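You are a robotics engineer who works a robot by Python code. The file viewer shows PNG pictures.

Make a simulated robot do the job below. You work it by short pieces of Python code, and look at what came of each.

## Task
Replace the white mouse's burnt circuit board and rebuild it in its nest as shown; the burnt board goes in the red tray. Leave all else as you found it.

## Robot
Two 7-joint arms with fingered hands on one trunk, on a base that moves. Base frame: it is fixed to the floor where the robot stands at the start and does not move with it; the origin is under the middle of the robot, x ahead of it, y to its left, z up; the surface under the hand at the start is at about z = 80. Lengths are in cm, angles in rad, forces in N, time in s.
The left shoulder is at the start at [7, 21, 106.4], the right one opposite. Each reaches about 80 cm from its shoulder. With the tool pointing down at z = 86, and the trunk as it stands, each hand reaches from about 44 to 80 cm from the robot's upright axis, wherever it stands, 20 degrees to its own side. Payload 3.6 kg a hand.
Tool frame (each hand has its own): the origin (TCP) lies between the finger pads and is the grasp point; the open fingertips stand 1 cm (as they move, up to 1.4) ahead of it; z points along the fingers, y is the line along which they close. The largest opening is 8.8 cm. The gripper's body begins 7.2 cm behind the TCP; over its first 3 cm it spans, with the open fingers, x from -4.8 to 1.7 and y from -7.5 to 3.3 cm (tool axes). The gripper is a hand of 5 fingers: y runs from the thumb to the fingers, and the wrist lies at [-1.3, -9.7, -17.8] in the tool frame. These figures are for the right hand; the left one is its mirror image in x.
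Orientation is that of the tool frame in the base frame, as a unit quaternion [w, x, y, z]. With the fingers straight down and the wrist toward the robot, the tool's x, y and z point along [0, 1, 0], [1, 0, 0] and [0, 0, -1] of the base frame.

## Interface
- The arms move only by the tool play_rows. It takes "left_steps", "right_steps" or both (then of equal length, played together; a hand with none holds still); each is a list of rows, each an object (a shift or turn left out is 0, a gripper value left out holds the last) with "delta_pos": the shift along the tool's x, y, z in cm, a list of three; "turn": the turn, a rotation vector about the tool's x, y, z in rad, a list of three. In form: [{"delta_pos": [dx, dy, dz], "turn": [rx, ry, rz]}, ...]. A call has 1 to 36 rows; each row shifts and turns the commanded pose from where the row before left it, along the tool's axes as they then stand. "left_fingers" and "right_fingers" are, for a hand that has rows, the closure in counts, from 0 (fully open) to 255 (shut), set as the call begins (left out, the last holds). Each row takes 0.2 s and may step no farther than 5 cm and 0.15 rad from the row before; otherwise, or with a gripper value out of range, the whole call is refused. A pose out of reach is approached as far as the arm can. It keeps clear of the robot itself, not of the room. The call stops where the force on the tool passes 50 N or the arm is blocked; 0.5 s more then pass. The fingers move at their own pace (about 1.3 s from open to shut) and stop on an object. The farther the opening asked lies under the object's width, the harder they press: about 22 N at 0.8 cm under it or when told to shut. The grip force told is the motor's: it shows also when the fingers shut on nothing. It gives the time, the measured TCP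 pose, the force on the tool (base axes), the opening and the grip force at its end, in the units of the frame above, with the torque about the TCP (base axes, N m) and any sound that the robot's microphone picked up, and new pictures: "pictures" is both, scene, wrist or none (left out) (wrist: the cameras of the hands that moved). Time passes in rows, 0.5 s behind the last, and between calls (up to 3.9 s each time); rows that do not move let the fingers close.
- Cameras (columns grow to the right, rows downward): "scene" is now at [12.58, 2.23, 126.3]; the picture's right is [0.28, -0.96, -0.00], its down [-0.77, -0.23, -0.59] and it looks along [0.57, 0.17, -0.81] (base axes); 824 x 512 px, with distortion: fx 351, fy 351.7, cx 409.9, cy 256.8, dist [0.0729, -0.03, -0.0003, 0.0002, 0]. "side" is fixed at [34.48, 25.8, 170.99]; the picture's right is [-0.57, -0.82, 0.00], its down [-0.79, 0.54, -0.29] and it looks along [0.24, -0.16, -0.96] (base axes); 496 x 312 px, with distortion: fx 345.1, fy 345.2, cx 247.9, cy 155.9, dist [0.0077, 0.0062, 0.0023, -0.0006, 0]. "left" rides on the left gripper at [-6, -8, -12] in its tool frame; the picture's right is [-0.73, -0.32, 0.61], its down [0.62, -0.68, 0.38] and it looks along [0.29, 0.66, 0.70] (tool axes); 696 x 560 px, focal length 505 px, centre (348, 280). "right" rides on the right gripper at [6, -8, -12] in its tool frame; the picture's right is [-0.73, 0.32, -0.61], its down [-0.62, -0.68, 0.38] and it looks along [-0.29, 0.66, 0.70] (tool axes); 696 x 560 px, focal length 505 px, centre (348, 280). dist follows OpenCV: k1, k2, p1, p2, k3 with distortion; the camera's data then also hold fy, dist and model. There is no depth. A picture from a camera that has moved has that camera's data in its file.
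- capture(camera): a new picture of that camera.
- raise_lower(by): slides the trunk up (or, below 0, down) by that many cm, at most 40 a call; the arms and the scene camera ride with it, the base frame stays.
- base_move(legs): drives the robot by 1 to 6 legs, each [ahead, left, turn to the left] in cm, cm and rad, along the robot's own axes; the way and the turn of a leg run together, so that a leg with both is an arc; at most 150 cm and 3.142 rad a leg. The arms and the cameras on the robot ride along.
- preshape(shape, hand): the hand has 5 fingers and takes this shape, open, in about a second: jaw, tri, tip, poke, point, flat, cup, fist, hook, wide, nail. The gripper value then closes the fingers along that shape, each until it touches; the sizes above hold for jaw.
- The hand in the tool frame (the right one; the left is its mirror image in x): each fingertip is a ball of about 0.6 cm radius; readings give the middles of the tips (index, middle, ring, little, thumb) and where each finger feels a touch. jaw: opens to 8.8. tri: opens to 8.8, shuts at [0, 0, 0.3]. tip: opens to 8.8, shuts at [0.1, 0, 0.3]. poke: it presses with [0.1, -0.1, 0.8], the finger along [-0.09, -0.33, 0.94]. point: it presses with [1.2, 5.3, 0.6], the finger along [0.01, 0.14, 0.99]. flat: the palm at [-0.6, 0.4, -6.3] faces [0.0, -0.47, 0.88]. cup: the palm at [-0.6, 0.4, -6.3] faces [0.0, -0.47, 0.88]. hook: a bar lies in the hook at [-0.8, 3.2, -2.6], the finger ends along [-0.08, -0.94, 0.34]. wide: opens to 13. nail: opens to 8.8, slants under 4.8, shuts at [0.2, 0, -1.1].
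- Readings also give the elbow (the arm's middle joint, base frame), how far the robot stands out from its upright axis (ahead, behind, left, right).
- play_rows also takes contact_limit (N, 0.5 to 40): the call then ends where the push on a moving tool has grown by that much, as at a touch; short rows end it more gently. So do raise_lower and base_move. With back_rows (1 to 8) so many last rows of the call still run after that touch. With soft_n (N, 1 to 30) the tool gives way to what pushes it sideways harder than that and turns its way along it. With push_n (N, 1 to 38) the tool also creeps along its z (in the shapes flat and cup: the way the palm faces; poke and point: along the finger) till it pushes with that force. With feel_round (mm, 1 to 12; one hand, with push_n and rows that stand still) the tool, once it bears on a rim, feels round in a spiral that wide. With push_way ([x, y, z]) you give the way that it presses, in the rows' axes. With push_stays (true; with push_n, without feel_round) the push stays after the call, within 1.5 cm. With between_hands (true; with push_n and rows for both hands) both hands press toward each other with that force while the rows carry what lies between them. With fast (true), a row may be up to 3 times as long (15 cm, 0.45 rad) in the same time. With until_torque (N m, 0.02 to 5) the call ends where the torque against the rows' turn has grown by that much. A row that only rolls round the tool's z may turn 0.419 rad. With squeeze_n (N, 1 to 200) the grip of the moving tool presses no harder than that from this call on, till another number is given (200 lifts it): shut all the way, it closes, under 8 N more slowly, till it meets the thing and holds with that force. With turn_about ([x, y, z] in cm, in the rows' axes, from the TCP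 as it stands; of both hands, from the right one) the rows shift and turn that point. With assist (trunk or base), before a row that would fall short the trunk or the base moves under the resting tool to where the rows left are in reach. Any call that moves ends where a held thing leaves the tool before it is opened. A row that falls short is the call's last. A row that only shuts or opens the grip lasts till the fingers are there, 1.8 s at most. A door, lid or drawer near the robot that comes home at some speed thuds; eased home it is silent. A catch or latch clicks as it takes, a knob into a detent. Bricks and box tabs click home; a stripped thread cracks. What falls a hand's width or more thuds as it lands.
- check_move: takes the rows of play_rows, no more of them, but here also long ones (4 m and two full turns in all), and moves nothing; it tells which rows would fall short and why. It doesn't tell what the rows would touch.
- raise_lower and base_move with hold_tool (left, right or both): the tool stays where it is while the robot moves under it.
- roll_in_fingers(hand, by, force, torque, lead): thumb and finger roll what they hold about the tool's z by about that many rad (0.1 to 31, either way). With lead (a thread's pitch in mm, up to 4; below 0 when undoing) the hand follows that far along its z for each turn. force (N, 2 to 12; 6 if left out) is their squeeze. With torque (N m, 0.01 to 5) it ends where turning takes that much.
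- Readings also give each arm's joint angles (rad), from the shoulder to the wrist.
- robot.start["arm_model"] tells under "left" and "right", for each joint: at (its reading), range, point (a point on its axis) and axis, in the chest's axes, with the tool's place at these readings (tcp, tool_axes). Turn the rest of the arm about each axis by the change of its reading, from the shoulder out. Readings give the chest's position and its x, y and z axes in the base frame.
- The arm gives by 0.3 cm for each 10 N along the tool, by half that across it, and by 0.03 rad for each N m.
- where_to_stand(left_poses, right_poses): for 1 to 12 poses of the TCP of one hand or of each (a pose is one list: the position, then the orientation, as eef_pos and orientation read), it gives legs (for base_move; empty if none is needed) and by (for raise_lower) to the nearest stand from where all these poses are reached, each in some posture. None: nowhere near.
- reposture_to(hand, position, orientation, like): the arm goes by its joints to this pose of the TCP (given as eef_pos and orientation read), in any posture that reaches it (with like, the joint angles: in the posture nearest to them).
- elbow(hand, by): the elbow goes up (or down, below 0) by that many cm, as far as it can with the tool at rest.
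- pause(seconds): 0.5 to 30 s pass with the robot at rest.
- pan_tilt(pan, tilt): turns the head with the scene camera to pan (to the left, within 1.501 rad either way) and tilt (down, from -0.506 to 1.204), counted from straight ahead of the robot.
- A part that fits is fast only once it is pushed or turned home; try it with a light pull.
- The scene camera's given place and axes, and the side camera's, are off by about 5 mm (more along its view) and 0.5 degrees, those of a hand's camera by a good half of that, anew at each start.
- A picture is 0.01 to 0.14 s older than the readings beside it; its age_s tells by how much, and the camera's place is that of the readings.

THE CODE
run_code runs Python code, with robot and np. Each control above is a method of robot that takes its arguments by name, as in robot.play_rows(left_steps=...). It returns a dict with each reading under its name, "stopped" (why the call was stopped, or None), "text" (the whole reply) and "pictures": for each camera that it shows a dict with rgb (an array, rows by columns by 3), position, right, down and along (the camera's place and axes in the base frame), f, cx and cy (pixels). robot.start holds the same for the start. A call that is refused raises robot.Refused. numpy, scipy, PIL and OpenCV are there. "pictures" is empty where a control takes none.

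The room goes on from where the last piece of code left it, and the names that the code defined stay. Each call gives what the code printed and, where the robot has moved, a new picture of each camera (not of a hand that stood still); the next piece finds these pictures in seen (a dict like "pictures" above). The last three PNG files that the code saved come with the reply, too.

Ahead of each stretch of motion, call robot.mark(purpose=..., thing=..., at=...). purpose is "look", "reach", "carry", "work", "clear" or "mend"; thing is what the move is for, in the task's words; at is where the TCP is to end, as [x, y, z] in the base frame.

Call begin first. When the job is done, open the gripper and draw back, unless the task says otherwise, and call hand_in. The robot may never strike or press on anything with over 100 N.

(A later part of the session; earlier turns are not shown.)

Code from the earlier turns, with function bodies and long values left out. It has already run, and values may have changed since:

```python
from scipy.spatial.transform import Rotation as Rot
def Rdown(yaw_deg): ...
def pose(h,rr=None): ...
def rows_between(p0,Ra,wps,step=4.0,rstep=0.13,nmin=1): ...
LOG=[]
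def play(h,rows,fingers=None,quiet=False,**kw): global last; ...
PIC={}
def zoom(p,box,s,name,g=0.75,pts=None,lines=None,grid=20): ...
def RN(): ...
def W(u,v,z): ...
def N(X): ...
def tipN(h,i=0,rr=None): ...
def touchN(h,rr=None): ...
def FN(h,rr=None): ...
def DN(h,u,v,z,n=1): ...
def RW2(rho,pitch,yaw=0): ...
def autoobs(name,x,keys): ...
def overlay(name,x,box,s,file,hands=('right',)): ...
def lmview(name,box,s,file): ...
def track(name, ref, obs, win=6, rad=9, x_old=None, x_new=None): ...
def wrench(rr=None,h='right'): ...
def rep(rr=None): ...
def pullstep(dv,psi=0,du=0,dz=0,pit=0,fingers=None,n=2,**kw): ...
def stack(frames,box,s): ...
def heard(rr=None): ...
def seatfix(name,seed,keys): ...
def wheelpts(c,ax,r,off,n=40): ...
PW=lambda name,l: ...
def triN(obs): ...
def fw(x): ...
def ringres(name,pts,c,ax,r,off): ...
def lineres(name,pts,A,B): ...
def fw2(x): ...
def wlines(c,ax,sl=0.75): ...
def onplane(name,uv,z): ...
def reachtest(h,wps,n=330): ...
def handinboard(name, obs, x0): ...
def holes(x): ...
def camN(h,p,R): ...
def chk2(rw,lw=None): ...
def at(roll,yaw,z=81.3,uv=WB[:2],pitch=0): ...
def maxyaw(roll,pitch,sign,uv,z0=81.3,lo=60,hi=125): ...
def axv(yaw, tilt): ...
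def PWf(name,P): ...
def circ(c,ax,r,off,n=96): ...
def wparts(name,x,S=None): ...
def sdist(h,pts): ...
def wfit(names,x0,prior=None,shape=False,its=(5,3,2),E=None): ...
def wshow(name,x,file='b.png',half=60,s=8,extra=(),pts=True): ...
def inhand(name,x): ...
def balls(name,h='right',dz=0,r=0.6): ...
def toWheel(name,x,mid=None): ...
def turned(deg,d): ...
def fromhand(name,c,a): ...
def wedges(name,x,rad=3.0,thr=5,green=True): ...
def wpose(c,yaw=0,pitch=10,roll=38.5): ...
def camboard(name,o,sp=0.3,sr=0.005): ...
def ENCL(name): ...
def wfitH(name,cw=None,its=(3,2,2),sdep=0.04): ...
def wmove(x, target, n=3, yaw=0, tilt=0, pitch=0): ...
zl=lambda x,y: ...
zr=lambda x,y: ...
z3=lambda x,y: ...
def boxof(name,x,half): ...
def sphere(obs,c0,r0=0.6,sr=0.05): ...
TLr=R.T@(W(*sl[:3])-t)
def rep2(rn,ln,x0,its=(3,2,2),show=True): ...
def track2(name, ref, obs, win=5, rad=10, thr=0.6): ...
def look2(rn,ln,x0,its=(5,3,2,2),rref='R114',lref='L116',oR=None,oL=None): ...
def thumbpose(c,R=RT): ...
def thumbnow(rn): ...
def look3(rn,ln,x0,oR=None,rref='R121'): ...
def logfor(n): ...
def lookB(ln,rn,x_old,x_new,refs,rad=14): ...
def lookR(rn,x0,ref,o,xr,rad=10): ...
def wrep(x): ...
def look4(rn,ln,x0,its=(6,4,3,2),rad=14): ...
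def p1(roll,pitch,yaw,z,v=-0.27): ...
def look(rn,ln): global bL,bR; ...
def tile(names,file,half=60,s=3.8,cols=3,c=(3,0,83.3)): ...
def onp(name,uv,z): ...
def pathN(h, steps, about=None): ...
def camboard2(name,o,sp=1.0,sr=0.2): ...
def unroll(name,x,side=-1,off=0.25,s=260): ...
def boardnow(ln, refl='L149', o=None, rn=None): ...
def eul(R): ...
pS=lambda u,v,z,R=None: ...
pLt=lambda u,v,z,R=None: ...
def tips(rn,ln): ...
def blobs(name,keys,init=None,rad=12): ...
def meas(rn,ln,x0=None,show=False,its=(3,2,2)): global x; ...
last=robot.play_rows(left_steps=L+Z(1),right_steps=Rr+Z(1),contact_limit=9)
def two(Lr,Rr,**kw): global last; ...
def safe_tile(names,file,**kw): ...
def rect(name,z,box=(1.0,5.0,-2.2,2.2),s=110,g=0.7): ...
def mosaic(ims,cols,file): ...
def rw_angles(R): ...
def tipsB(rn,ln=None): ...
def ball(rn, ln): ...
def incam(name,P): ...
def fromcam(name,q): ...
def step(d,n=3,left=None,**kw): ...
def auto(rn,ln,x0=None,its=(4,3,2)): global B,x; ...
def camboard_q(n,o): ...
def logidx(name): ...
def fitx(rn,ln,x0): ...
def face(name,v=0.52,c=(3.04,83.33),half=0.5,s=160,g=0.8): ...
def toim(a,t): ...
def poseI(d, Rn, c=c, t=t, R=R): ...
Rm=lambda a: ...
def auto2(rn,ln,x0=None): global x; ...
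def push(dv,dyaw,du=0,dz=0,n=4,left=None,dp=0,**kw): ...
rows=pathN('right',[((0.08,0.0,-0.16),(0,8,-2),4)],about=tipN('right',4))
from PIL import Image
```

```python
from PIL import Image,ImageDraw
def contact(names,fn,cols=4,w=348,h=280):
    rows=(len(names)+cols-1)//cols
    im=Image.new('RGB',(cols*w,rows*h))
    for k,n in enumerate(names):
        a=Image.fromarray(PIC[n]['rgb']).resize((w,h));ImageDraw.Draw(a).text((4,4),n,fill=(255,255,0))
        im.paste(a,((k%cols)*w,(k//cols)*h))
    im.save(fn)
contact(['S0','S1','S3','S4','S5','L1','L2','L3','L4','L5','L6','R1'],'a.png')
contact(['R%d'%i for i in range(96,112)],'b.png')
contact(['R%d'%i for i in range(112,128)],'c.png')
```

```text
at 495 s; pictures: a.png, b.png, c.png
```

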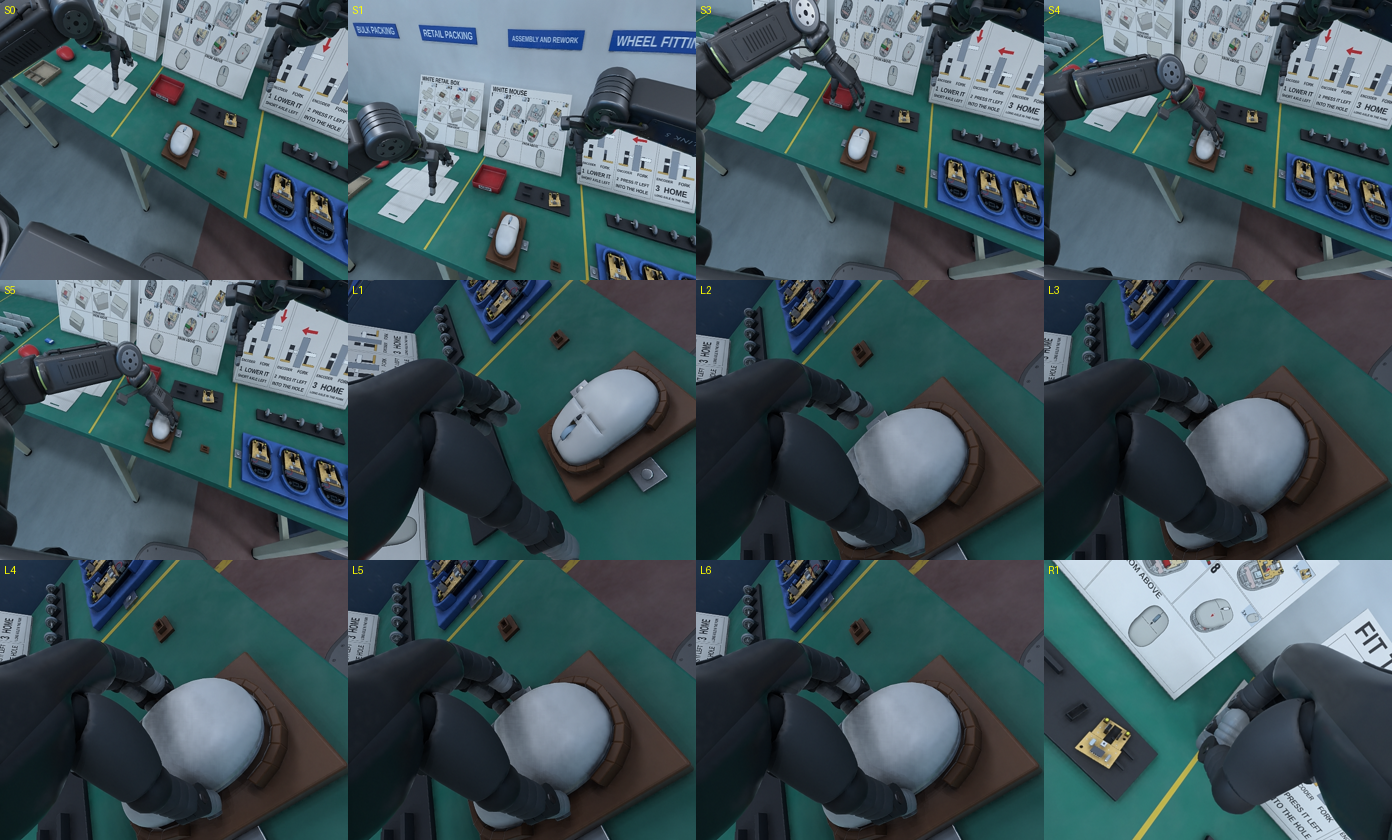

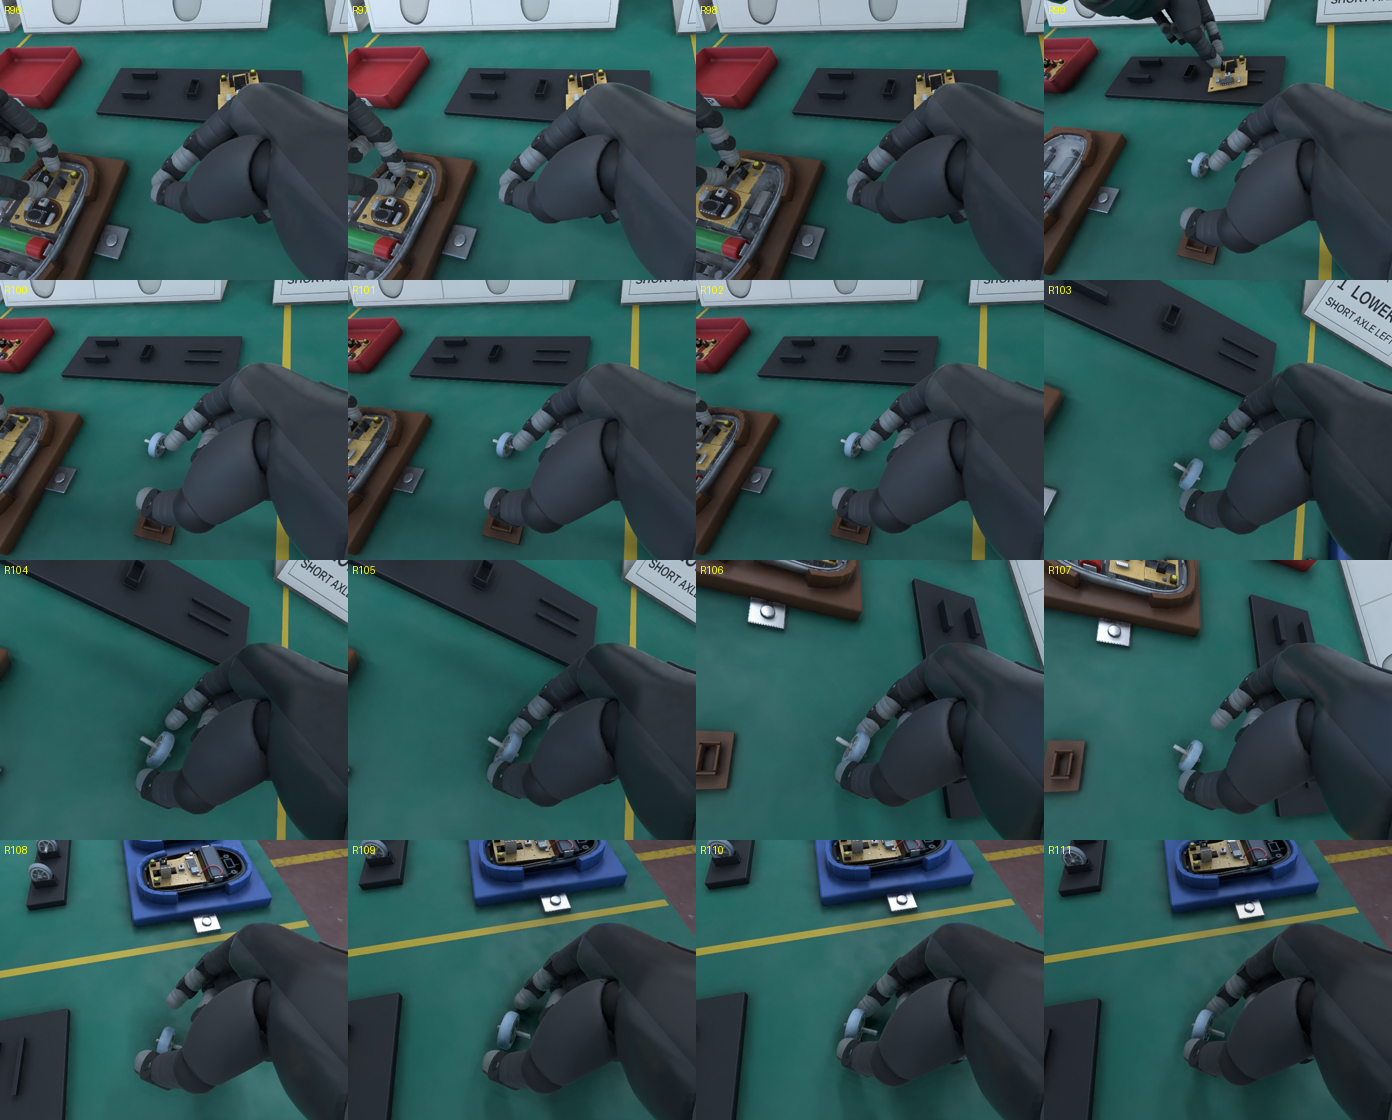

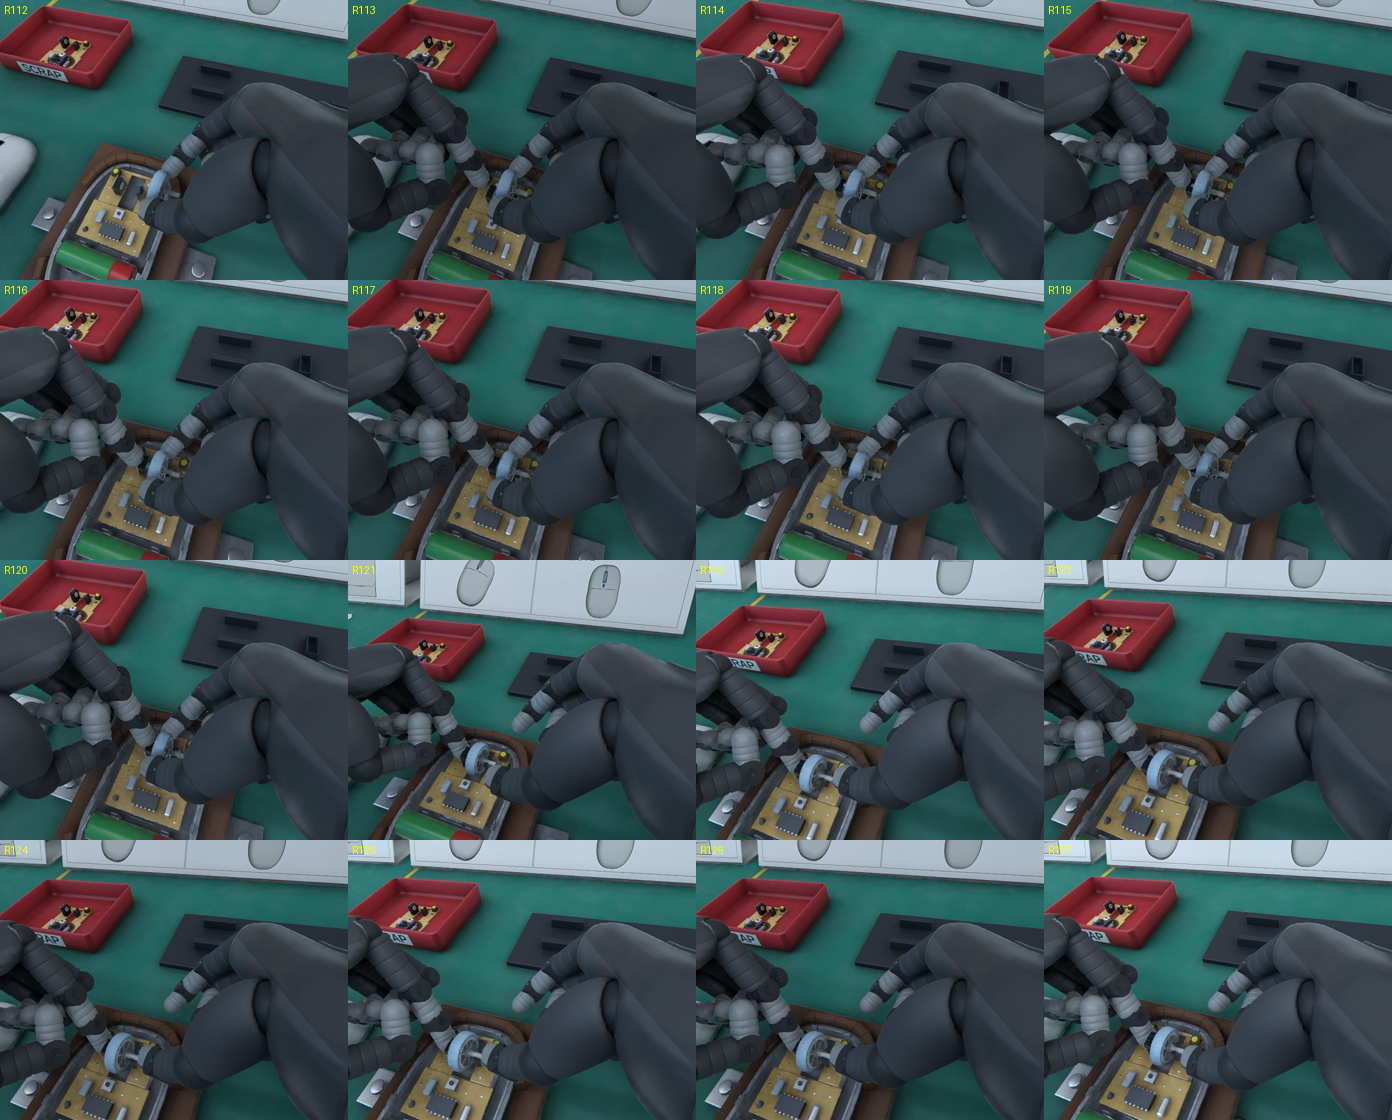

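```python
zoom(PIC['S5'],(560,40,824,260),4.5,'a.png')
zoom(PIC['R1'],(30,280,210,440),6,'b.png')
zoom(PIC['R112'],(90,40,210,150),9,'c.png')
```

```text
at 495 s; pictures: a.png, b.png, c.png
```

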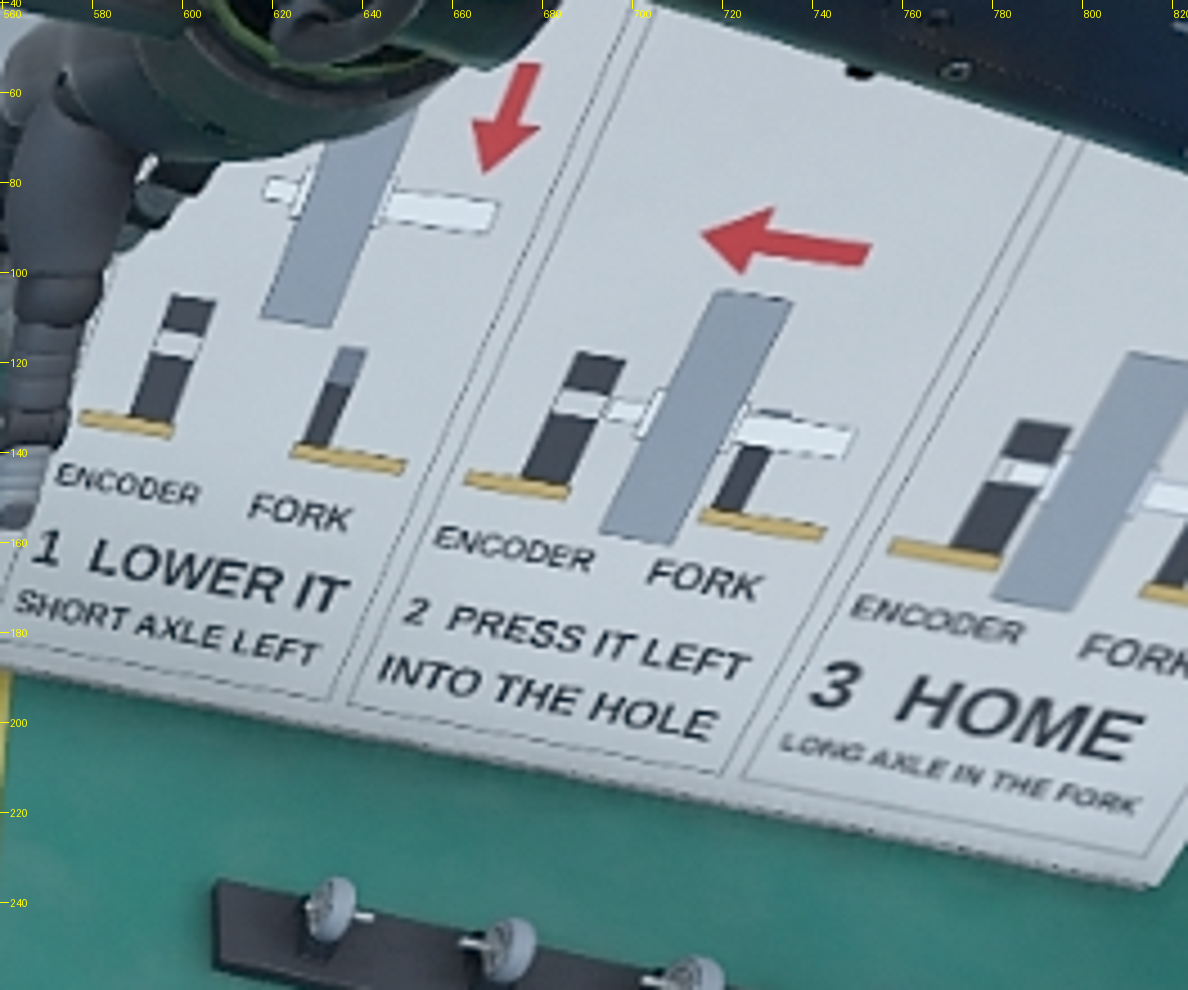

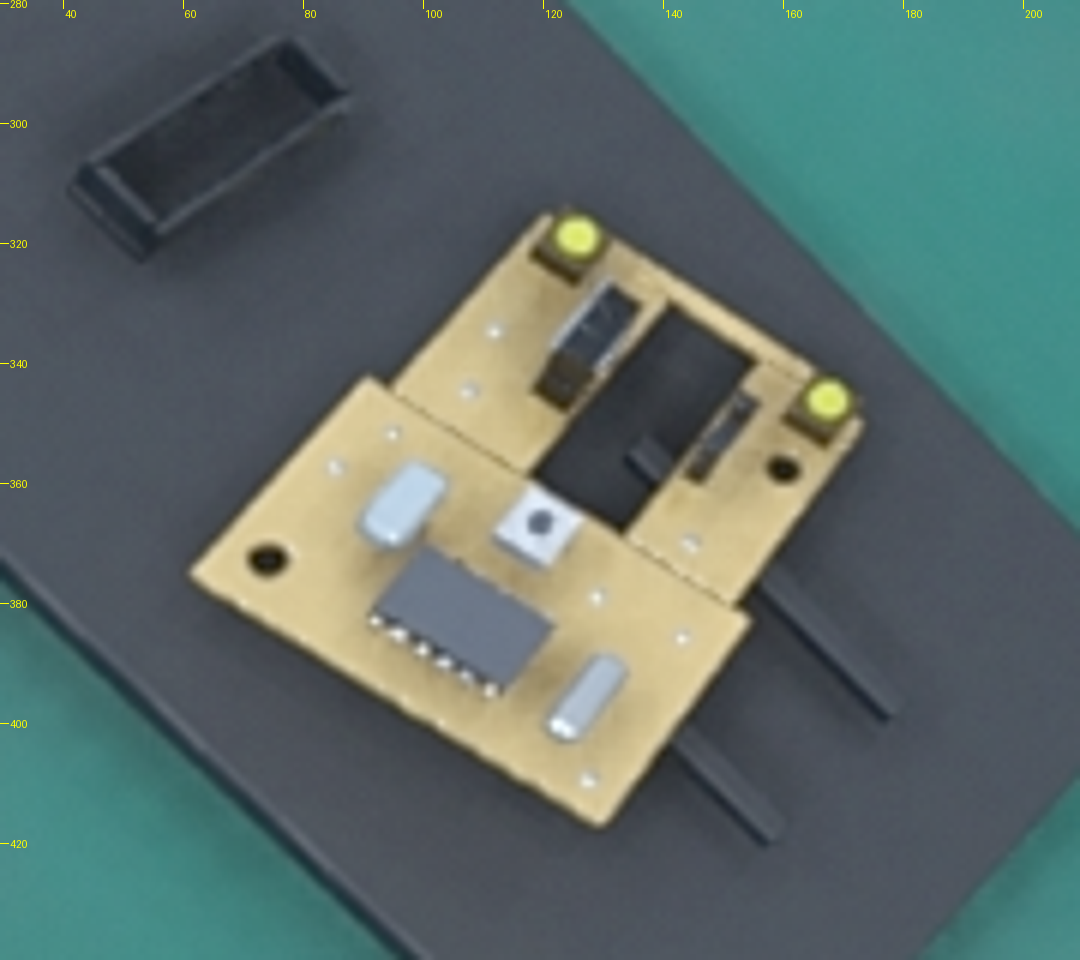

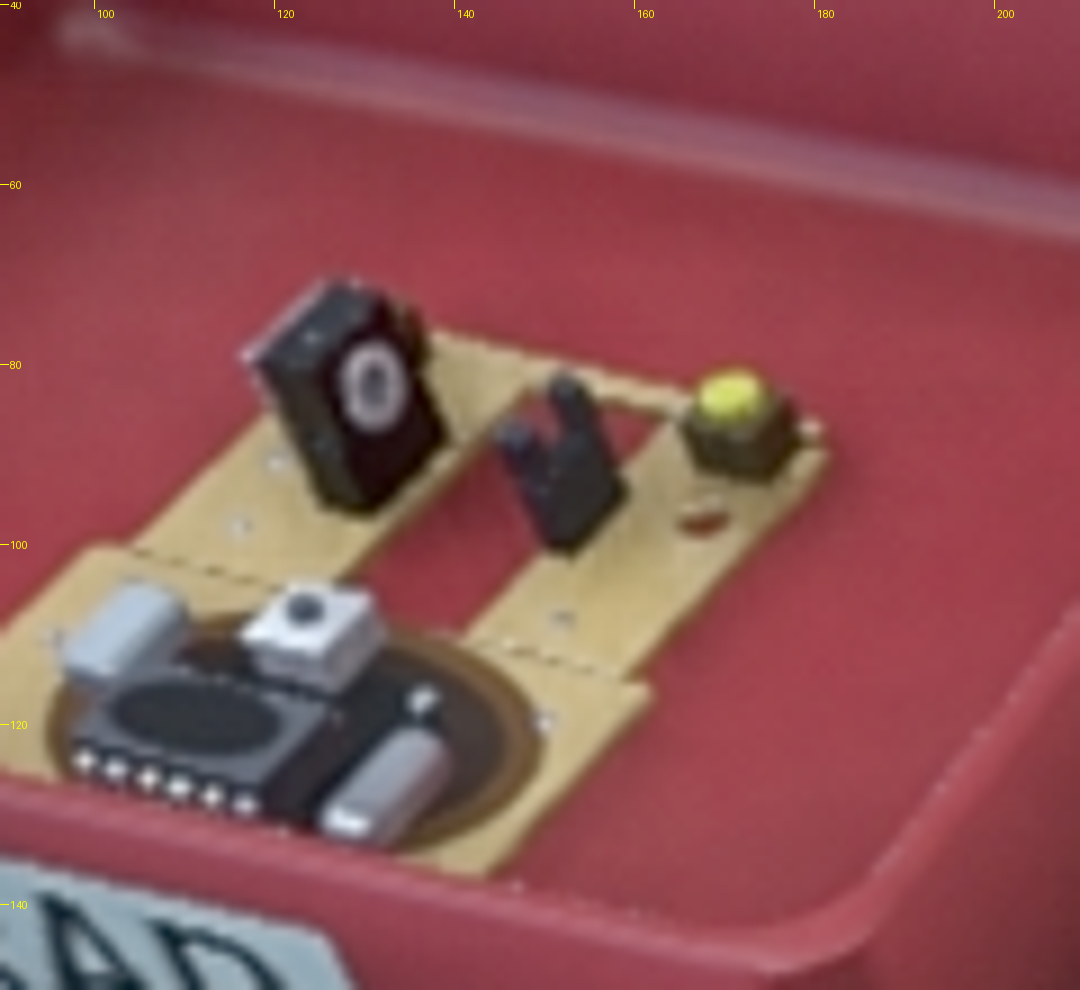

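```python
for i,rr in enumerate(LOG):
    hd=[l for l in rr['text'].split('\n') if 'heard' in l]
    if hd: print(i,hd,FN('left',rr).round(1),FN('right',rr).round(1))
for i in list(range(224,231))+list(range(259,265)):
    print(i,rw_angles(pose('right',LOG[i])[1]),end=' ');rep(LOG[i])
for i in list(range(120,133)):
    print(i,rw_angles(pose('right',LOG[i])[1]),end=' ');rep(LOG[i])
```

```text
29 ['heard: pop'] [-1.5  2.   3.6] [  6.2 -18.7   0.6]
224 [30.  -8.3 -0.3] F [-0.5 -3.   1.5] Mmid [-2.9  0.3 -1.1] gap 0.61 grip 0.1 I [ 4.06 -0.66 83.53] T [ 2.14 -0.96 83.38] | touch [(0, [0.08, 0.31, -0.19]), (4, [0.21, 0.16, -0.54])] | L [ 1.9  5.1 10.4] [] None
225 [29.7 -4.2 -5.2] F [ -2.9 -14.4   6.2] Mmid [-0.3  8.7  0.4] gap 0.49 grip 0.0 I [ 4.03 -0.5  83.52] T [ 2.13 -0.72 83.32] | touch [(0, [0.02, 0.25, 0.03]), (4, [0.14, 0.05, -0.31])] | L [ 4.7 13.4  8.8] [] None
226 [29.6 -3.1 -9.1] F [ -5.8 -21.5   9.3] Mmid [-2.8  3.8 -4.8] gap 0.9 grip 5.1 I [ 4.09 -0.27 83.59] T [ 2.2  -0.68 83.36] | touch [(0, [0.05, 0.29, -0.19]), (4, [0.07, 0.27, -0.32])] | L [ 6.  18.4  7.6] [] None
227 [ 27.7   5.2 -13.4] F [ -4.  -23.4  15. ] Mmid [-3.4  4.8 -4.4] gap 0.77 grip 4.5 I [ 4.01 -0.31 83.43] T [ 2.19 -0.62 83.41] | touch [(0, [-0.08, 0.14, -0.11]), (4, [-0.01, 0.17, -0.37])] | L [-4.4  6.2  4. ] [] None
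228 [ 27.5   5.7 -17.4] F [ -8.9 -34.3  15.7] Mmid [-0.4  7.5 -9.7] gap 0.79 grip 4.4 I [ 4.08 -0.21 83.29] T [ 2.28 -0.55 83.19] | touch [(0, [-0.04, 0.16, -0.04]), (4, [-0.06, 0.17, -0.4])] | L [-2.   1.6  6.2] [] None
229 [28.   5.4 -4.4] F [ 0.8 -6.8  6.7] Mmid [-6.2 -6.  -6.5] gap 0.72 grip 5.1 I [ 3.93 -0.44 83.26] T [ 2.19 -0.62 83.38] | touch [(0, [-0.02, 0.15, -0.3]), (4, [0.24, 0.19, -0.07])] | L [-2.6 -2.8 10.4] [] None
230 [28.1  5.3 -0.1] F [0.8 1.5 2.6] Mmid [ 1.7 -1.4 -2.7] gap 0.82 grip 4.7 I [ 4.11 -0.58 83.31] T [ 2.38 -0.89 83.41] | touch [(0, [-0.03, 0.22, -0.43]), (4, [0.53, 0.08, -0.04])] | L [-3.2 -4.6 10.9] [] None
259 [30.   4.2 -2.5] F [-0.1 -2.2  0.9] Mmid [ 3.1  0.5 -0.1] gap 0.6 grip 0.0 I [ 3.75 -0.87 83.9 ] T [ 1.91 -0.81 84.1 ] | touch [(0, [-0.22, 0.16, -0.45])] | L [-2.5 -0.8 12.1] [] None
260 [30.2  1.9 -4.8] F [-0.5 -1.3  2.3] Mmid [ 1.4 -2.   2.9] gap 0.71 grip 0.0 I [ 4.04 -0.75 83.48] T [ 2.17 -0.72 83.34] | touch [(0, [-0.11, -0.12, -0.37]), (4, [0.4, 0.27, 0.18])] | L [-2.8 -0.7 11.5] [] None
261 [ 29.8   2.3 -15.9] F [ -3.6 -11.2   7.7] Mmid [-2.9  5.8 11.4] gap 0.77 grip 0.0 I [ 4.09 -0.59 83.42] T [ 2.16 -0.58 83.45] | touch [(0, [-0.12, 0.19, -0.21]), (4, [-0.1, 0.43, -0.43])] | L [-3.5  1.7 15. ] [] None
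262 [ 30.1   2.  -18.4] F [ -4.2 -21.    6.7] Mmid [-2.3  5.7 -3.4] gap 0.96 grip 5.0 I [ 3.99 -0.59 83.27] T [ 2.05 -0.54 83.29] | touch [(0, [0.05, 0.43, -0.04]), (4, [0.05, 0.28, -0.45])] | L [-3.7  2.5 14.5] [] None
263 [ 29.5   1.9 -24.5] F [ -7.2 -32.8   9.2] Mmid [ 0.3  8.8 -6.5] gap 0.85 grip 4.4 I [ 3.93 -0.25 83.33] T [ 2.05 -0.58 83.44] | touch [(0, [0.03, 0.2, 0.1]), (4, [0.05, 0.28, -0.29])] | L [-3.1  2.  12. ] [] None
264 [ 26.2   9.1 -26.8] F [ -8.7 -33.8  13.7] Mmid [ 2.1 -2.5  1.9] gap 0.95 grip 5.5 I [ 4.02 -0.53 83.14] T [ 2.18 -0.72 83.29] | touch [(0, [0.01, 0.41, -0.05]), (4, [-0.12, 0.5, -0.2])] | L [ 2.5  2.7 17. ] [] None
120 [28.1  2.6  2.8] F [ 1.2 10.1  4.5] Mmid [-2.6  1.1  7.4] gap 0.95 grip 5.5 I [ 4.07  0.79 83.64] T [ 2.17  0.9  83.98] | touch [(0, [-0.02, -0.32, 0.2]), (4, [0.2, -0.27, -0.02])] | L [-6.2 -2.  13.7] [] None
121 [28.2 -1.8 11.9] F [ 0.7 21.4  4.1] Mmid [-3.4 -1.8  5.3] gap 0.9 grip 6.2 I [ 4.01  0.92 83.53] T [ 2.3   0.88 84.05] | touch [(0, [0.11, -0.35, 0.32]), (4, [0.01, -0.4, 0.0])] | L [-6.4 -4.4 14.7] [] None
122 [ 25.6 -12.8  16.1] F [-2.2 26.9  5.6] Mmid [-8.  -2.1  7. ] gap 0.91 grip 6.8 I [ 4.09  0.64 83.51] T [ 2.26  0.82 83.91] | touch [(0, [-0.06, -0.23, 0.31]), (4, [-0.07, -0.52, 0.03])] | L [-6.6 -4.7 14.9] [] None
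123 [ 24.4 -15.1  21.9] F [-4.8 29.2  9.7] Mmid [-2.2  3.8  6. ] gap 0.9 grip 7.1 I [ 4.    0.65 83.67] T [ 2.07  0.75 84.06] | touch [(0, [-0.03, -0.31, 0.16]), (4, [0.01, -0.42, -0.02])] | L [-6.1 -5.4 14.3] [] None
124 [29.5  1.3  1. ] F [0.7 4.4 3.2] Mmid [-1.8  3.6 -0.1] gap 0.87 grip 7.6 I [ 3.98  0.75 83.63] T [ 2.69  0.92 83.92] | touch [(0, [-0.18, -0.25, -0.01]), (4, [0.04, -0.05, -0.46])] | L [-6.9  0.2 13.4] [] None
125 [27.6 -3.5  0. ] F [-0.6 -0.1 -0.4] Mmid [-1.3 -3.5 -1.1] gap 1.69 grip 0.1 I [ 4.47  1.17 83.92] T [ 1.75  1.11 83.78] | touch [] | L [-6.7 -0.4 12.5] [] None
126 [27.6 -3.5  0. ] F [ 0.7  0.1 -0.2] Mmid [ 2.6  2.6 -1.8] gap 1.49 grip 4.4 I [ 4.48  1.19 83.52] T [ 2.12  1.18 83.45] | touch [(0, [-0.14, 0.04, -0.56]), (4, [0.23, -0.57, 0.11])] | L [-6.7 -0.1 13.7] [] stopped in row 4 (right hand): the force on the tool changed by as much as was asked; the commanded pose now lies on the row's line, as far along as the tool got
127 [27.6 -3.5  0. ] F [0.9 3.9 0.7] Mmid [-0.2  3.3 -1.1] gap 1.55 grip 2.9 I [ 4.45  0.95 83.29] T [ 2.12  1.13 83.39] | touch [(0, [-0.02, 0.12, -0.11]), (4, [-0.06, -0.58, 0.28])] | L [-5.9 -1.1 13.8] [] None
128 [27.6 -6.1  4.6] F [ 0.8 12.1  0.7] Mmid [-3.9 -0.5  2.2] gap 1.56 grip 3.6 I [ 4.34  0.86 83.4 ] T [ 1.93  1.15 83.45] | touch [(0, [-0.06, -0.35, 0.2]), (4, [0.14, -0.55, 0.22])] | L [-6.4 -3.  14.1] [] None
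129 [27.  -8.5  9.4] F [-0.3 19.9  2. ] Mmid [-4.2 -0.8  1. ] gap 1.52 grip 6.5 I [ 4.19  0.74 83.54] T [ 1.89  0.96 83.7 ] | touch [(0, [-0.01, -0.42, 0.08]), (4, [0.06, -0.55, 0.0])] | L [-7.1 -4.3 14.5] [] None
130 [ 26.3 -10.2  12.9] F [-0.9 28.3  3.8] Mmid [-4.  -0.5  7.7] gap 1.52 grip 7.2 I [ 4.34  0.62 83.44] T [ 1.98  0.89 83.72] | touch [(0, [-0.14, -0.2, 0.2]), (4, [0.18, -0.54, 0.02])] | L [-6.6 -5.3 14.9] [] None
131 [ 25.1 -13.2  19.2] F [-2.2 32.1  4.3] Mmid [-6.6  3.  10.6] gap 1.3 grip 8.0 I [ 4.08  0.11 83.15] T [ 1.79  0.47 83.72] | touch [(0, [0.04, -0.17, 0.49]), (4, [0.26, -0.42, -0.03])] | L [-7.3 -4.6 14.6] [] None
132 [27.6 -3.7 -0.1] F [-1.3 -0.7  2.4] Mmid [ 1.3  1.2 -2.4] gap 0.97 grip 3.0 I [ 4.07  0.41 83.41] T [ 2.19  0.55 83.5 ] | touch [(0, [-0.34, 0.02, -0.06]), (4, [-0.02, -0.43, -0.09])] | L [-6.4  2.6 12.5] [] None
at 495 s; pictures: none, as the robot has not moved
```

```python
def cmdpose(h='right',rr=None):
    rr=rr or last;t,R=pose(h,rr);F=np.array(rr.get(h+'_mean force',rr[h+'_contact_force']))
    return t-R@(np.array([0.015,0.015,0.03])*(R.T@F)),R
for i in [220,222,223,224,259,260]+list(range(246,259)):
    rr=LOG[i];print(i,rr['right_finger_gap'],FN('right',rr).round(1),rr['right_fingertips'][0],rr['right_fingertips'][4])
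I0=np.array([0.1,0.95,0.25]);T0=np.array([0.0,-0.95,0.25])
for i in list(range(224,231))+list(range(259,265)):
    rr=LOG[i];t,R=cmdpose('right',rr)
    print(i,rw_angles(R),'F',FN('right',rr).round(1),'Ft',(R.T@np.array(rr['right_contact_force'])).round(1),'nomI',N(t+R@I0).round(2),'nomT',N(t+R@T0).round(2),'tool',rr['right_fingertips'][0],rr['right_fingertips'][4])
```

```text
220 0.64 [-0.5  0.2  0.3] [0.13, 0.62, 0.34] [0.01, -0.68, 0.18]
222 0.74 [ 0.2 -1.4  1.1] [0.14, 0.9, 0.33] [-0.01, -0.89, 0.21]
223 0.73 [-0.  -2.5  3.3] [0.14, 0.9, 0.33] [-0.01, -0.89, 0.21]
224 0.61 [-0.5 -3.   1.5] [0.16, 0.91, 0.41] [-0.04, -1.01, 0.14]
259 0.6 [-0.1 -2.2  0.9] [0.08, 0.87, 0.27] [0.09, -0.98, 0.21]
260 0.71 [-0.5 -1.3  2.3] [0.08, 0.87, 0.27] [-0.13, -0.99, 0.38]
246 0.92 [-0.6 -0.1 -0.3] [0.12, 1.04, 0.23] [0.06, -1.09, 0.28]
247 0.92 [-1.  -0.2  0.5] [0.12, 1.04, 0.23] [0.06, -1.09, 0.28]
248 0.93 [ 0.6 -1.7  0.2] [-0.05, 0.95, 0.24] [0.06, -1.09, 0.28]
249 0.93 [ 0.7 -1.4  0.3] [-0.05, 0.95, 0.24] [0.06, -1.09, 0.28]
250 0.92 [ 0.6 -0.2  0.5] [0.1, 1.09, 0.27] [0.06, -1.09, 0.28]
251 0.92 [ 0.5  0.3 -0.2] [0.1, 1.09, 0.27] [0.06, -1.09, 0.28]
252 0.92 [0.1 0.1 0.1] [0.1, 1.09, 0.27] [0.06, -1.09, 0.28]
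253 0.92 [ 0.2 -0.3  0.6] [0.1, 1.09, 0.27] [0.06, -1.09, 0.28]
254 0.92 [-0.  -0.3  1.3] [0.1, 1.09, 0.27] [0.06, -1.09, 0.28]
255 0.92 [ 0.5 -0.3  0.5] [0.1, 1.09, 0.27] [0.06, -1.09, 0.28]
256 0.92 [-1.1 -1.5  0.5] [0.02, 1.02, 0.36] [0.06, -1.09, 0.28]
257 0.93 [ 0.3 -6.3  2.8] [-0.03, 1.23, 0.48] [0.06, -1.09, 0.28]
258 1.04 [ 2.8 -7.1  3. ] [0.09, 1.16, 0.37] [0.06, -1.09, 0.28]
224 [30.  -8.3 -0.3] F [-0.5 -3.   1.5] Ft [-1.5 -0.1 -2.8] nomI [ 4.09 -0.73 83.58] nomT [ 2.22 -0.81 83.26] tool [0.16, 0.91, 0.41] [-0.04, -1.01, 0.14]
225 [29.7 -4.2 -5.2] F [ -2.9 -14.4   6.2] Ft [ -9.1  -1.7 -14.2] nomI [ 4.19 -0.3  83.39] nomT [ 2.3  -0.22 83.2 ] tool [0.13, 0.83, 0.4] [-0.24, -1.05, 0.26]
226 [29.6 -3.1 -9.1] F [ -5.8 -21.5   9.3] Ft [-10.4  -1.  -13.3] nomI [ 4.25  0.1  83.22] nomT [ 2.36  0.31 83.07] tool [0.17, 0.9, 0.31] [-0.51, -0.91, 0.08]
227 [ 27.7   5.2 -13.4] F [ -4.  -23.4  15. ] Ft [-14.2  -0.5 -24.6] nomI [ 4.11  0.12 82.9 ] nomT [ 2.25  0.47 83.03] tool [0.17, 0.9, 0.31] [-0.56, -0.79, 0.13]
228 [ 27.5   5.7 -17.4] F [ -8.9 -34.3  15.7] Ft [-24.7  -0.8 -30.6] nomI [ 4.27  0.41 82.66] nomT [ 2.43  0.9  82.8 ] tool [0.17, 0.9, 0.31] [-0.71, -0.7, 0.14]
229 [28.   5.4 -4.4] F [ 0.8 -6.8  6.7] Ft [-1.9  0.2 -8.8] nomI [ 4.08 -0.31 83.09] nomT [ 2.18 -0.25 83.22] tool [0.09, 0.79, 0.31] [-0.21, -0.94, 0.21]
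230 [28.1  5.3 -0.1] F [0.8 1.5 2.6] Ft [ 3.3  1.9 -2.2] nomI [ 4.26 -0.61 83.29] nomT [ 2.36 -0.7  83.42] tool [0.09, 0.79, 0.31] [-0.21, -0.94, 0.21]
259 [30.   4.2 -2.5] F [-0.1 -2.2  0.9] Ft [-1.4 -0.1 -1.9] nomI [ 3.83 -0.82 83.89] nomT [ 1.93 -0.83 83.98] tool [0.08, 0.87, 0.27] [0.09, -0.98, 0.21]
260 [30.2  1.9 -4.8] F [-0.5 -1.3  2.3] Ft [-0.  -0.4 -2.7] nomI [ 4.13 -0.71 83.43] nomT [ 2.23 -0.64 83.45] tool [0.08, 0.87, 0.27] [-0.13, -0.99, 0.38]
261 [ 29.8   2.3 -15.9] F [ -3.6 -11.2   7.7] Ft [ -6.3  -0.7 -12.5] nomI [ 4.06 -0.29 83.19] nomT [ 2.21  0.15 83.21] tool [0.07, 1.06, 0.28] [-0.41, -0.8, 0.06]
262 [ 30.1   2.  -18.4] F [ -4.2 -21.    6.7] Ft [-15.    2.4 -16.5] nomI [ 4.    0.01 83.03] nomT [ 2.17  0.53 83.04] tool [-0.05, 1.08, 0.24] [-0.56, -0.77, 0.0]
263 [ 29.5   1.9 -24.5] F [ -7.2 -32.8   9.2] Ft [-23.9   6.7 -24.4] nomI [ 3.95  0.5  83.1 ] nomT [ 2.19  1.21 83.12] tool [-0.03, 1.13, 0.44] [-0.94, -0.44, -0.15]
264 [ 26.2   9.1 -26.8] F [ -8.7 -33.8  13.7] Ft [-24.1   5.2 -28.3] nomI [ 4.05  0.42 82.64] nomT [ 2.32  1.19 82.9 ] tool [-0.06, 1.19, 0.22] [-1.0, -0.37, -0.13]
at 495 s; pictures: none, as the robot has not moved
```

```python
for i in list(range(190,265)):
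    rr=LOG[i];t,R=pose('left',rr)
    if i>190 and np.allclose(t,pose('left',LOG[i-1])[0],atol=0.03) and np.allclose(FN('left',rr),FN('left',LOG[i-1]),atol=1.5): continue
    M=RN().T@R@Rdown(0).T
    print(i,'TCP',N(t).round(2),Rot.from_matrix(M).as_euler('ZXY',degrees=True).round(0),'F',FN('left',rr).round(1),'tool',rr['left_fingertips'][0],'tip',tipN('left',0,rr).round(2),[d for _,_,d in touchN('left',rr)])
print(TLr)
```

```text
190 TCP [ 3.62  1.66 83.23] [ -4. -35. -11.] F [7.6 5.5 6.7] tool [-0.14, -0.26, 0.11] tip [ 3.37  1.47 83.18] [[0.23, -0.23, -0.28]]
191 TCP [ 3.11  2.2  83.51] [ -5. -35. -10.] F [-0.3  0.5  0.5] tool [-0.19, -0.02, 0.27] tip [ 3.11  1.89 83.4 ] []
192 TCP [ 1.8   1.53 83.87] [ -5. -35. -10.] F [-0.1  0.3 -0.4] tool [-0.18, 0.09, 0.11] tip [ 1.89  1.32 83.9 ] []
193 TCP [ 2.26  1.38 83.85] [ -5. -35. -10.] F [ 0.2 -0.2 -0.2] tool [-0.16, 0.07, 0.26] tip [ 2.35  1.1  83.74] []
194 TCP [ 1.83  1.68 83.52] [ -5. -35. -10.] F [0.6 1.  1.4] tool [-0.16, 0.07, 0.26] tip [ 1.92  1.4  83.41] [[0.02, -0.02, -0.37]]
195 TCP [ 1.69  1.77 83.51] [ -5. -35. -10.] F [2.6 0.9 2.3] tool [-0.16, 0.07, 0.26] tip [ 1.78  1.49 83.4 ] [[-0.1, -0.06, -0.38]]
196 TCP [ 1.64  1.73 83.46] [ -5. -35. -10.] F [-0.2 -0.5  0. ] tool [-0.2, -0.12, 0.2] tip [ 1.54  1.44 83.4 ] []
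197 TCP [ 1.67  1.62 83.4 ] [ -5. -35. -10.] F [ 0.1 -0.4  1.3] tool [-0.2, -0.12, 0.2] tip [ 1.57  1.34 83.34] [[-0.24, 0.04, -0.35]]
198 TCP [-0.48  7.82 86.98] [ -5. -35. -10.] F [-1.2 -0.4  0.3] tool [-0.2, -0.12, 0.2] tip [-0.58  7.53 86.92] []
209 TCP [-0.5   7.85 86.98] [ -5. -35. -10.] F [ 0.1  1.  -0.1] tool [-0.2, -0.12, 0.2] tip [-0.61  7.57 86.92] []
215 TCP [ 2.83  2.55 84.38] [ -5. -35. -10.] F [ 0.4  0.1 -0.4] tool [-0.2, -0.12, 0.2] tip [ 2.72  2.26 84.32] []
216 TCP [ 3.13  2.1  83.18] [ -5. -35. -10.] F [-1.3  0.3  6.9] tool [-0.2, -0.12, 0.2] tip [ 3.02  1.82 83.12] [[0.36, -0.0, -0.64]]
217 TCP [ 3.08  2.08 83.21] [ -5. -35. -10.] F [-1.1  1.   7.4] tool [-0.18, -0.05, 0.3] tip [ 3.06  1.75 83.06] [[0.48, 0.01, -0.61]]
218 TCP [ 3.01  1.81 83.26] [ -5. -35. -10.] F [-1.3  5.   7.2] tool [-0.13, 0.17, 0.32] tip [ 3.21  1.52 83.1 ] [[0.16, -0.17, -0.54]]
219 TCP [ 3.01  1.81 83.26] [ -5. -35. -10.] F [0.6 3.2 8.1] tool [-0.18, 0.18, 0.28] tip [ 3.21  1.5  83.16] [[0.2, -0.1, -0.66]]
220 TCP [ 3.03  1.8  83.25] [ -5. -35. -10.] F [0.3 3.2 6.4] tool [-0.18, 0.18, 0.28] tip [ 3.23  1.5  83.15] [[0.2, -0.09, -0.66]]
221 TCP [ 2.99  1.79 83.23] [ -5. -35. -10.] F [0.2 2.5 4.4] tool [-0.18, 0.18, 0.28] tip [ 3.19  1.49 83.13] [[0.13, -0.18, -0.56]]
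222 TCP [ 3.04  1.77 83.21] [ -5. -35. -10.] F [1.2 3.8 6.5] tool [-0.2, 0.03, 0.33] tip [ 3.1   1.42 83.06] [[0.34, -0.18, -0.45]]
223 TCP [ 2.99  1.79 83.25] [ -5. -35. -10.] F [-0.7  3.9  7. ] tool [-0.26, 0.13, 0.26] tip [ 3.13  1.43 83.21] [[0.38, -0.18, -0.64]]
224 TCP [ 2.78  1.77 83.3 ] [ -5. -35. -10.] F [ 1.9  5.1 10.4] tool [-0.09, 0.34, 0.34] tip [ 3.15  1.51 83.12] [[0.3, -0.25, -0.5]]
225 TCP [ 3.    1.88 83.23] [ -4. -35. -10.] F [ 4.7 13.4  8.8] tool [-0.17, 0.06, 0.18] tip [ 3.07  1.63 83.19] [[0.35, -0.46, -0.55]]
226 TCP [ 2.78  1.45 83.02] [ -5. -35. -10.] F [ 6.  18.4  7.6] tool [-0.43, -0.87, -0.11] tip [ 1.87  1.14 83.23] [[0.32, -0.12, -0.35]]
227 TCP [ 2.46  1.23 83.12] [ -5. -35. -10.] F [-4.4  6.2  4. ] tool [-0.4, -0.8, -0.18] tip [ 1.62  1.   83.38] [[0.6, -0.05, -0.09]]
228 TCP [ 2.4   1.19 83.  ] [ -5. -35. -10.] F [-2.   1.6  6.2] tool [-0.36, -0.74, -0.11] tip [ 1.63  0.95 83.19] [[0.21, -0.01, -0.57]]
229 TCP [ 2.5   1.26 83.16] [ -5. -35. -10.] F [-2.6 -2.8 10.4] tool [-0.36, -0.74, -0.11] tip [ 1.73  1.02 83.36] [[0.14, 0.04, -0.78]]
230 TCP [ 2.49  1.27 83.16] [ -5. -35. -10.] F [-3.2 -4.6 10.9] tool [-0.36, -0.74, -0.11] tip [ 1.72  1.03 83.36] [[0.2, 0.05, -0.77]]
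232 TCP [ 2.46  1.5  83.12] [ -5. -35. -10.] F [-4.4 -2.8 11.1] tool [-0.36, -0.74, -0.11] tip [ 1.69  1.26 83.32] [[0.13, -0.0, -0.75]]
233 TCP [ 2.46  1.3  83.09] [ -5. -35. -10.] F [-2.4 -1.9  6.8] tool [-0.34, -0.62, -0.05] tip [ 1.81  1.05 83.24] [[0.13, 0.08, -0.76]]
234 TCP [ 2.51  1.16 83.18] [ -5. -35.  -9.] F [-2.7  3.3  2. ] tool [-0.25, -0.75, -0.09] tip [ 1.74  1.   83.29] [[0.83, 0.04, 0.34]]
235 TCP [ 2.58  1.15 83.46] [-13. -33. -25.] F [-1.7  0.2  0.2] tool [-0.37, -0.57, 0.01] tip [ 1.98  0.84 83.45] [[0.7, 0.32, 0.33]]
236 TCP [ 2.25  1.34 83.15] [-14. -33. -25.] F [-4.8  0.8  9. ] tool [-0.2, -0.19, 0.21] tip [ 2.09  1.06 83.03] [[0.5, -0.1, -0.24]]
237 TCP [ 2.05  1.44 83.1 ] [-14. -33. -25.] F [-5.8 -0.1  7.2] tool [-0.18, 0.01, 0.21] tip [ 2.08  1.17 83.04] [[0.47, -0.04, -0.38]]
240 TCP [ 2.15  1.41 83.22] [-14. -33. -25.] F [-2.6  1.2  7.7] tool [-0.23, 0.03, 0.25] tip [ 2.21  1.07 83.17] [[0.28, 0.01, -0.36]]
241 TCP [ 2.36  1.43 83.16] [-14. -33. -25.] F [ 0.6 -0.3  6.3] tool [-0.37, -0.43, 0.16] tip [ 1.93  1.03 83.09] [[0.33, 0.16, -0.45]]
242 TCP [ 2.22  1.34 83.03] [-14. -33. -25.] F [-0.3 -0.4  6.5] tool [-0.35, -0.42, 0.07] tip [ 1.77  1.01 83.02] [[0.26, 0.11, -0.59]]
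243 TCP [ 2.24  1.29 83.12] [-14. -33. -25.] F [1.4 0.8 6.5] tool [-0.25, -0.47, -0.01] tip [ 1.74  1.09 83.1 ] [[0.37, -0.07, -0.59]]
245 TCP [ 2.27  1.37 83.22] [-14. -33. -25.] F [-0.6 -0.3  7.1] tool [-0.35, -0.46, 0.13] tip [ 1.81  1.   83.15] [[0.36, 0.11, -0.61]]
246 TCP [ 2.22  1.39 83.18] [-14. -33. -25.] F [0.6 0.  6.7] tool [-0.26, -0.4, 0.1] tip [ 1.82  1.12 83.1 ] [[0.33, -0.02, -0.55]]
247 TCP [ 2.22  1.42 83.13] [-14. -33. -25.] F [0.5 0.5 5. ] tool [-0.48, -0.67, -0.02] tip [ 1.49  1.03 83.17] [[0.32, -0.03, -0.58]]
248 TCP [ 2.18  1.37 83.17] [-14. -33. -25.] F [0.3 0.3 6.1] tool [-0.28, -0.49, -0.03] tip [ 1.66  1.16 83.17] [[0.2, 0.02, -0.62]]
250 TCP [ 2.32  1.34 83.15] [-14. -33. -25.] F [-1.5  1.  -1.1] tool [-0.11, -0.19, 0.18] tip [ 2.17  1.14 83.01] [[0.49, -0.19, 0.12]]
251 TCP [ 2.01  1.48 83.4 ] [-14. -33. -25.] F [-2.2  0.5  1.1] tool [-0.18, 0.1, 0.29] tip [ 2.15  1.17 83.31] [[0.41, -0.05, 0.14]]
252 TCP [ 1.41  1.62 83.34] [-14. -33. -25.] F [-0.  -0.3 -0.4] tool [-0.18, 0.1, 0.29] tip [ 1.55  1.31 83.25] []
253 TCP [ 1.41  1.59 83.29] [-13. -33. -25.] F [ 0.6 -0.4  0.3] tool [-0.18, 0.1, 0.29] tip [ 1.56  1.28 83.2 ] [[-0.4, 0.03, -0.4]]
255 TCP [ 1.74  1.61 83.47] [ -6. -35. -11.] F [-0.2  0.3 -0.3] tool [-0.1, 0.0, 0.28] tip [ 1.77  1.37 83.3 ] []
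257 TCP [ 1.69  1.7  83.21] [ -6. -35. -11.] F [ 0.6 -0.9 10.8] tool [-0.28, -0.2, 0.11] tip [ 1.48  1.41 83.25] [[0.34, 0.03, -0.71]]
258 TCP [ 1.66  1.72 83.25] [ -6. -35. -11.] F [-3.1  0.1 11.5] tool [-0.17, -0.1, 0.19] tip [ 1.58  1.47 83.18] [[0.32, -0.05, -0.65]]
259 TCP [ 1.8   1.75 83.28] [ -6. -35. -12.] F [-2.5 -0.8 12.1] tool [-0.21, 0.06, 0.28] tip [ 1.88  1.41 83.19] [[0.38, 0.12, -0.76]]
261 TCP [ 1.66  1.72 83.3 ] [ -6. -35. -12.] F [-3.5  1.7 15. ] tool [-0.21, 0.06, 0.28] tip [ 1.74  1.39 83.21] [[0.45, 0.1, -0.57]]
262 TCP [ 1.62  1.54 83.12] [ -6. -35. -12.] F [-3.7  2.5 14.5] tool [-0.07, 0.28, 0.26] tip [ 1.92  1.33 83.  ] [[0.3, -0.01, -0.63]]
263 TCP [ 1.6   1.51 83.27] [ -6. -34. -12.] F [-3.1  2.  12. ] tool [-0.06, 0.43, 0.35] tip [ 2.07  1.26 83.09] [[0.42, 0.02, -0.66]]
264 TCP [ 1.2   1.48 83.21] [ -6. -35. -12.] F [ 2.5  2.7 17. ] tool [-0.07, 0.53, 0.48] tip [ 1.79  1.15 82.96] [[0.6, 0.17, -0.49]]
[-0.37  0.09  0.1 ]
at 495 s; pictures: none, as the robot has not moved
```

```python
def poseIT(I,ang,I0=np.array([0.1,0.95,0.25])):
    R=RW2(*ang);return W(*I)-R@I0,R
def nomIT(t,R): return N(t+R@I0).round(2),N(t+R@T0).round(2)
def goc(h,wps,**kw):
    t,R=cmdpose(h);return rows_between(t,R,wps)
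print('camR',N(PIC['R205']['position']).round(1),'camL',N(PIC['L205']['position']).round(1))
tl,Rl=pose('left')
for nm,p in dict(palm=(0.6,0.4,-6.3),wrist=(1.3,-9.7,-17.8),c1=(-1.7,3.3,-10),c2=(-1.7,-7.5,-10)).items(): print(nm,N(tl+Rl@np.array(p)).round(1))
tr,Rr_=pose('right')
for nm,p in dict(palm=(-0.6,0.4,-6.3),wrist=(-1.3,-9.7,-17.8),c1=(1.7,3.3,-10),c2=(1.7,-7.5,-10)).items(): print('R',nm,N(tr+Rr_@np.array(p)).round(1))
w1=poseIT((3.97,0.05,82.8),(27,7,-19));w2=poseIT((3.98,-0.3,82.95),(28,5,-13))
print(nomIT(*w1),nomIT(*w2))
robot.mark(purpose='mend',thing="the mouse's wheel",at=[float(a) for a in w2[0]])
play('right',goc('right',[(*w1,3),(*w2,3)]),quiet=True);rep()
auto2('R206','L206')
```

```text
camR [-2.   2.5 98.2] camL [-8.7  3.3 94.9]
palm [ 0.7  5.6 88. ]
wrist [-10.9  12.7  95.1]
c1 [ 2.8  5.9 92.8]
c2 [-7.8  5.7 90.9]
R palm [ 2.6 -3.6 88.8]
R wrist [ -7.5  -4.9 100.3]
R c1 [ 6.  -4.8 92.6]
R c2 [-3.6  0.  94.3]
(array([ 3.97,  0.05, 82.8 ]), array([ 2.15,  0.58, 82.99])) (array([ 3.98, -0.3 , 82.95]), array([ 2.11,  0.04, 83.07]))
F [ -3.5 -17.7  11.2] Mmid [-9.1 13.9 -2.9] gap 0.9 grip 4.5 I [ 3.89 -0.02 83.46] T [ 2.11 -0.32 83.46] | touch [(0, [-0.02, 0.15, -0.1]), (4, [-0.05, -0.0, -0.44])] | L [ 6.4 -0.6 19.7] [] None
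(189, 265) (287, 238)
R206 [0.18 0.02 0.19] [ 0.2  -0.29 -0.49] {'l2': [0.2, -0.3], 'l3': [0.0, 0.3], 's2': [0.0, -0.2], 's4': [-0.5, 1.9], 's3': [0.3, 0.0], 'dpi': [-0.2, -0.3]}
L206 [-0.06  0.09 -0.01] [ 0.33 -0.85 -0.7 ] {'s2': [0.1, 0.1], 's3': [-0.1, -0.1], 's4': [0.3, 0.0], 'dpi': [-0.2, -0.1]}
wheel [ 2.97  0.04 83.44  0.11 -4.12] sd [0.01 0.   0.01 0.18 0.16] rms px 0.6 {'R206': {'t': 63, 'l': 52, 's': 6}, 'L206': {'t': 56, 'l': 21, 's': 5}}
 tip-hole [-0.07  0.25  0.09] at fork [ 2.97 -0.85 83.51] inhand (array([ 0.51, -0.24,  0.4 ]), array([ 0.81, -0.23,  0.54]))
  tip [ 2.96  0.77 83.39] end [ 2.97 -1.31 83.54] at fork [ 2.97 -0.85 83.51]
I [ 3.9  -0.39 83.25] T [ 2.2  -0.75 83.21] tool [0.16, 0.92, 0.32] [-0.52, -0.74, 0.13] [ 28.4   5.6 -12.8]
at 497 s; pictures: scene, right, side, a.png, b.png
```

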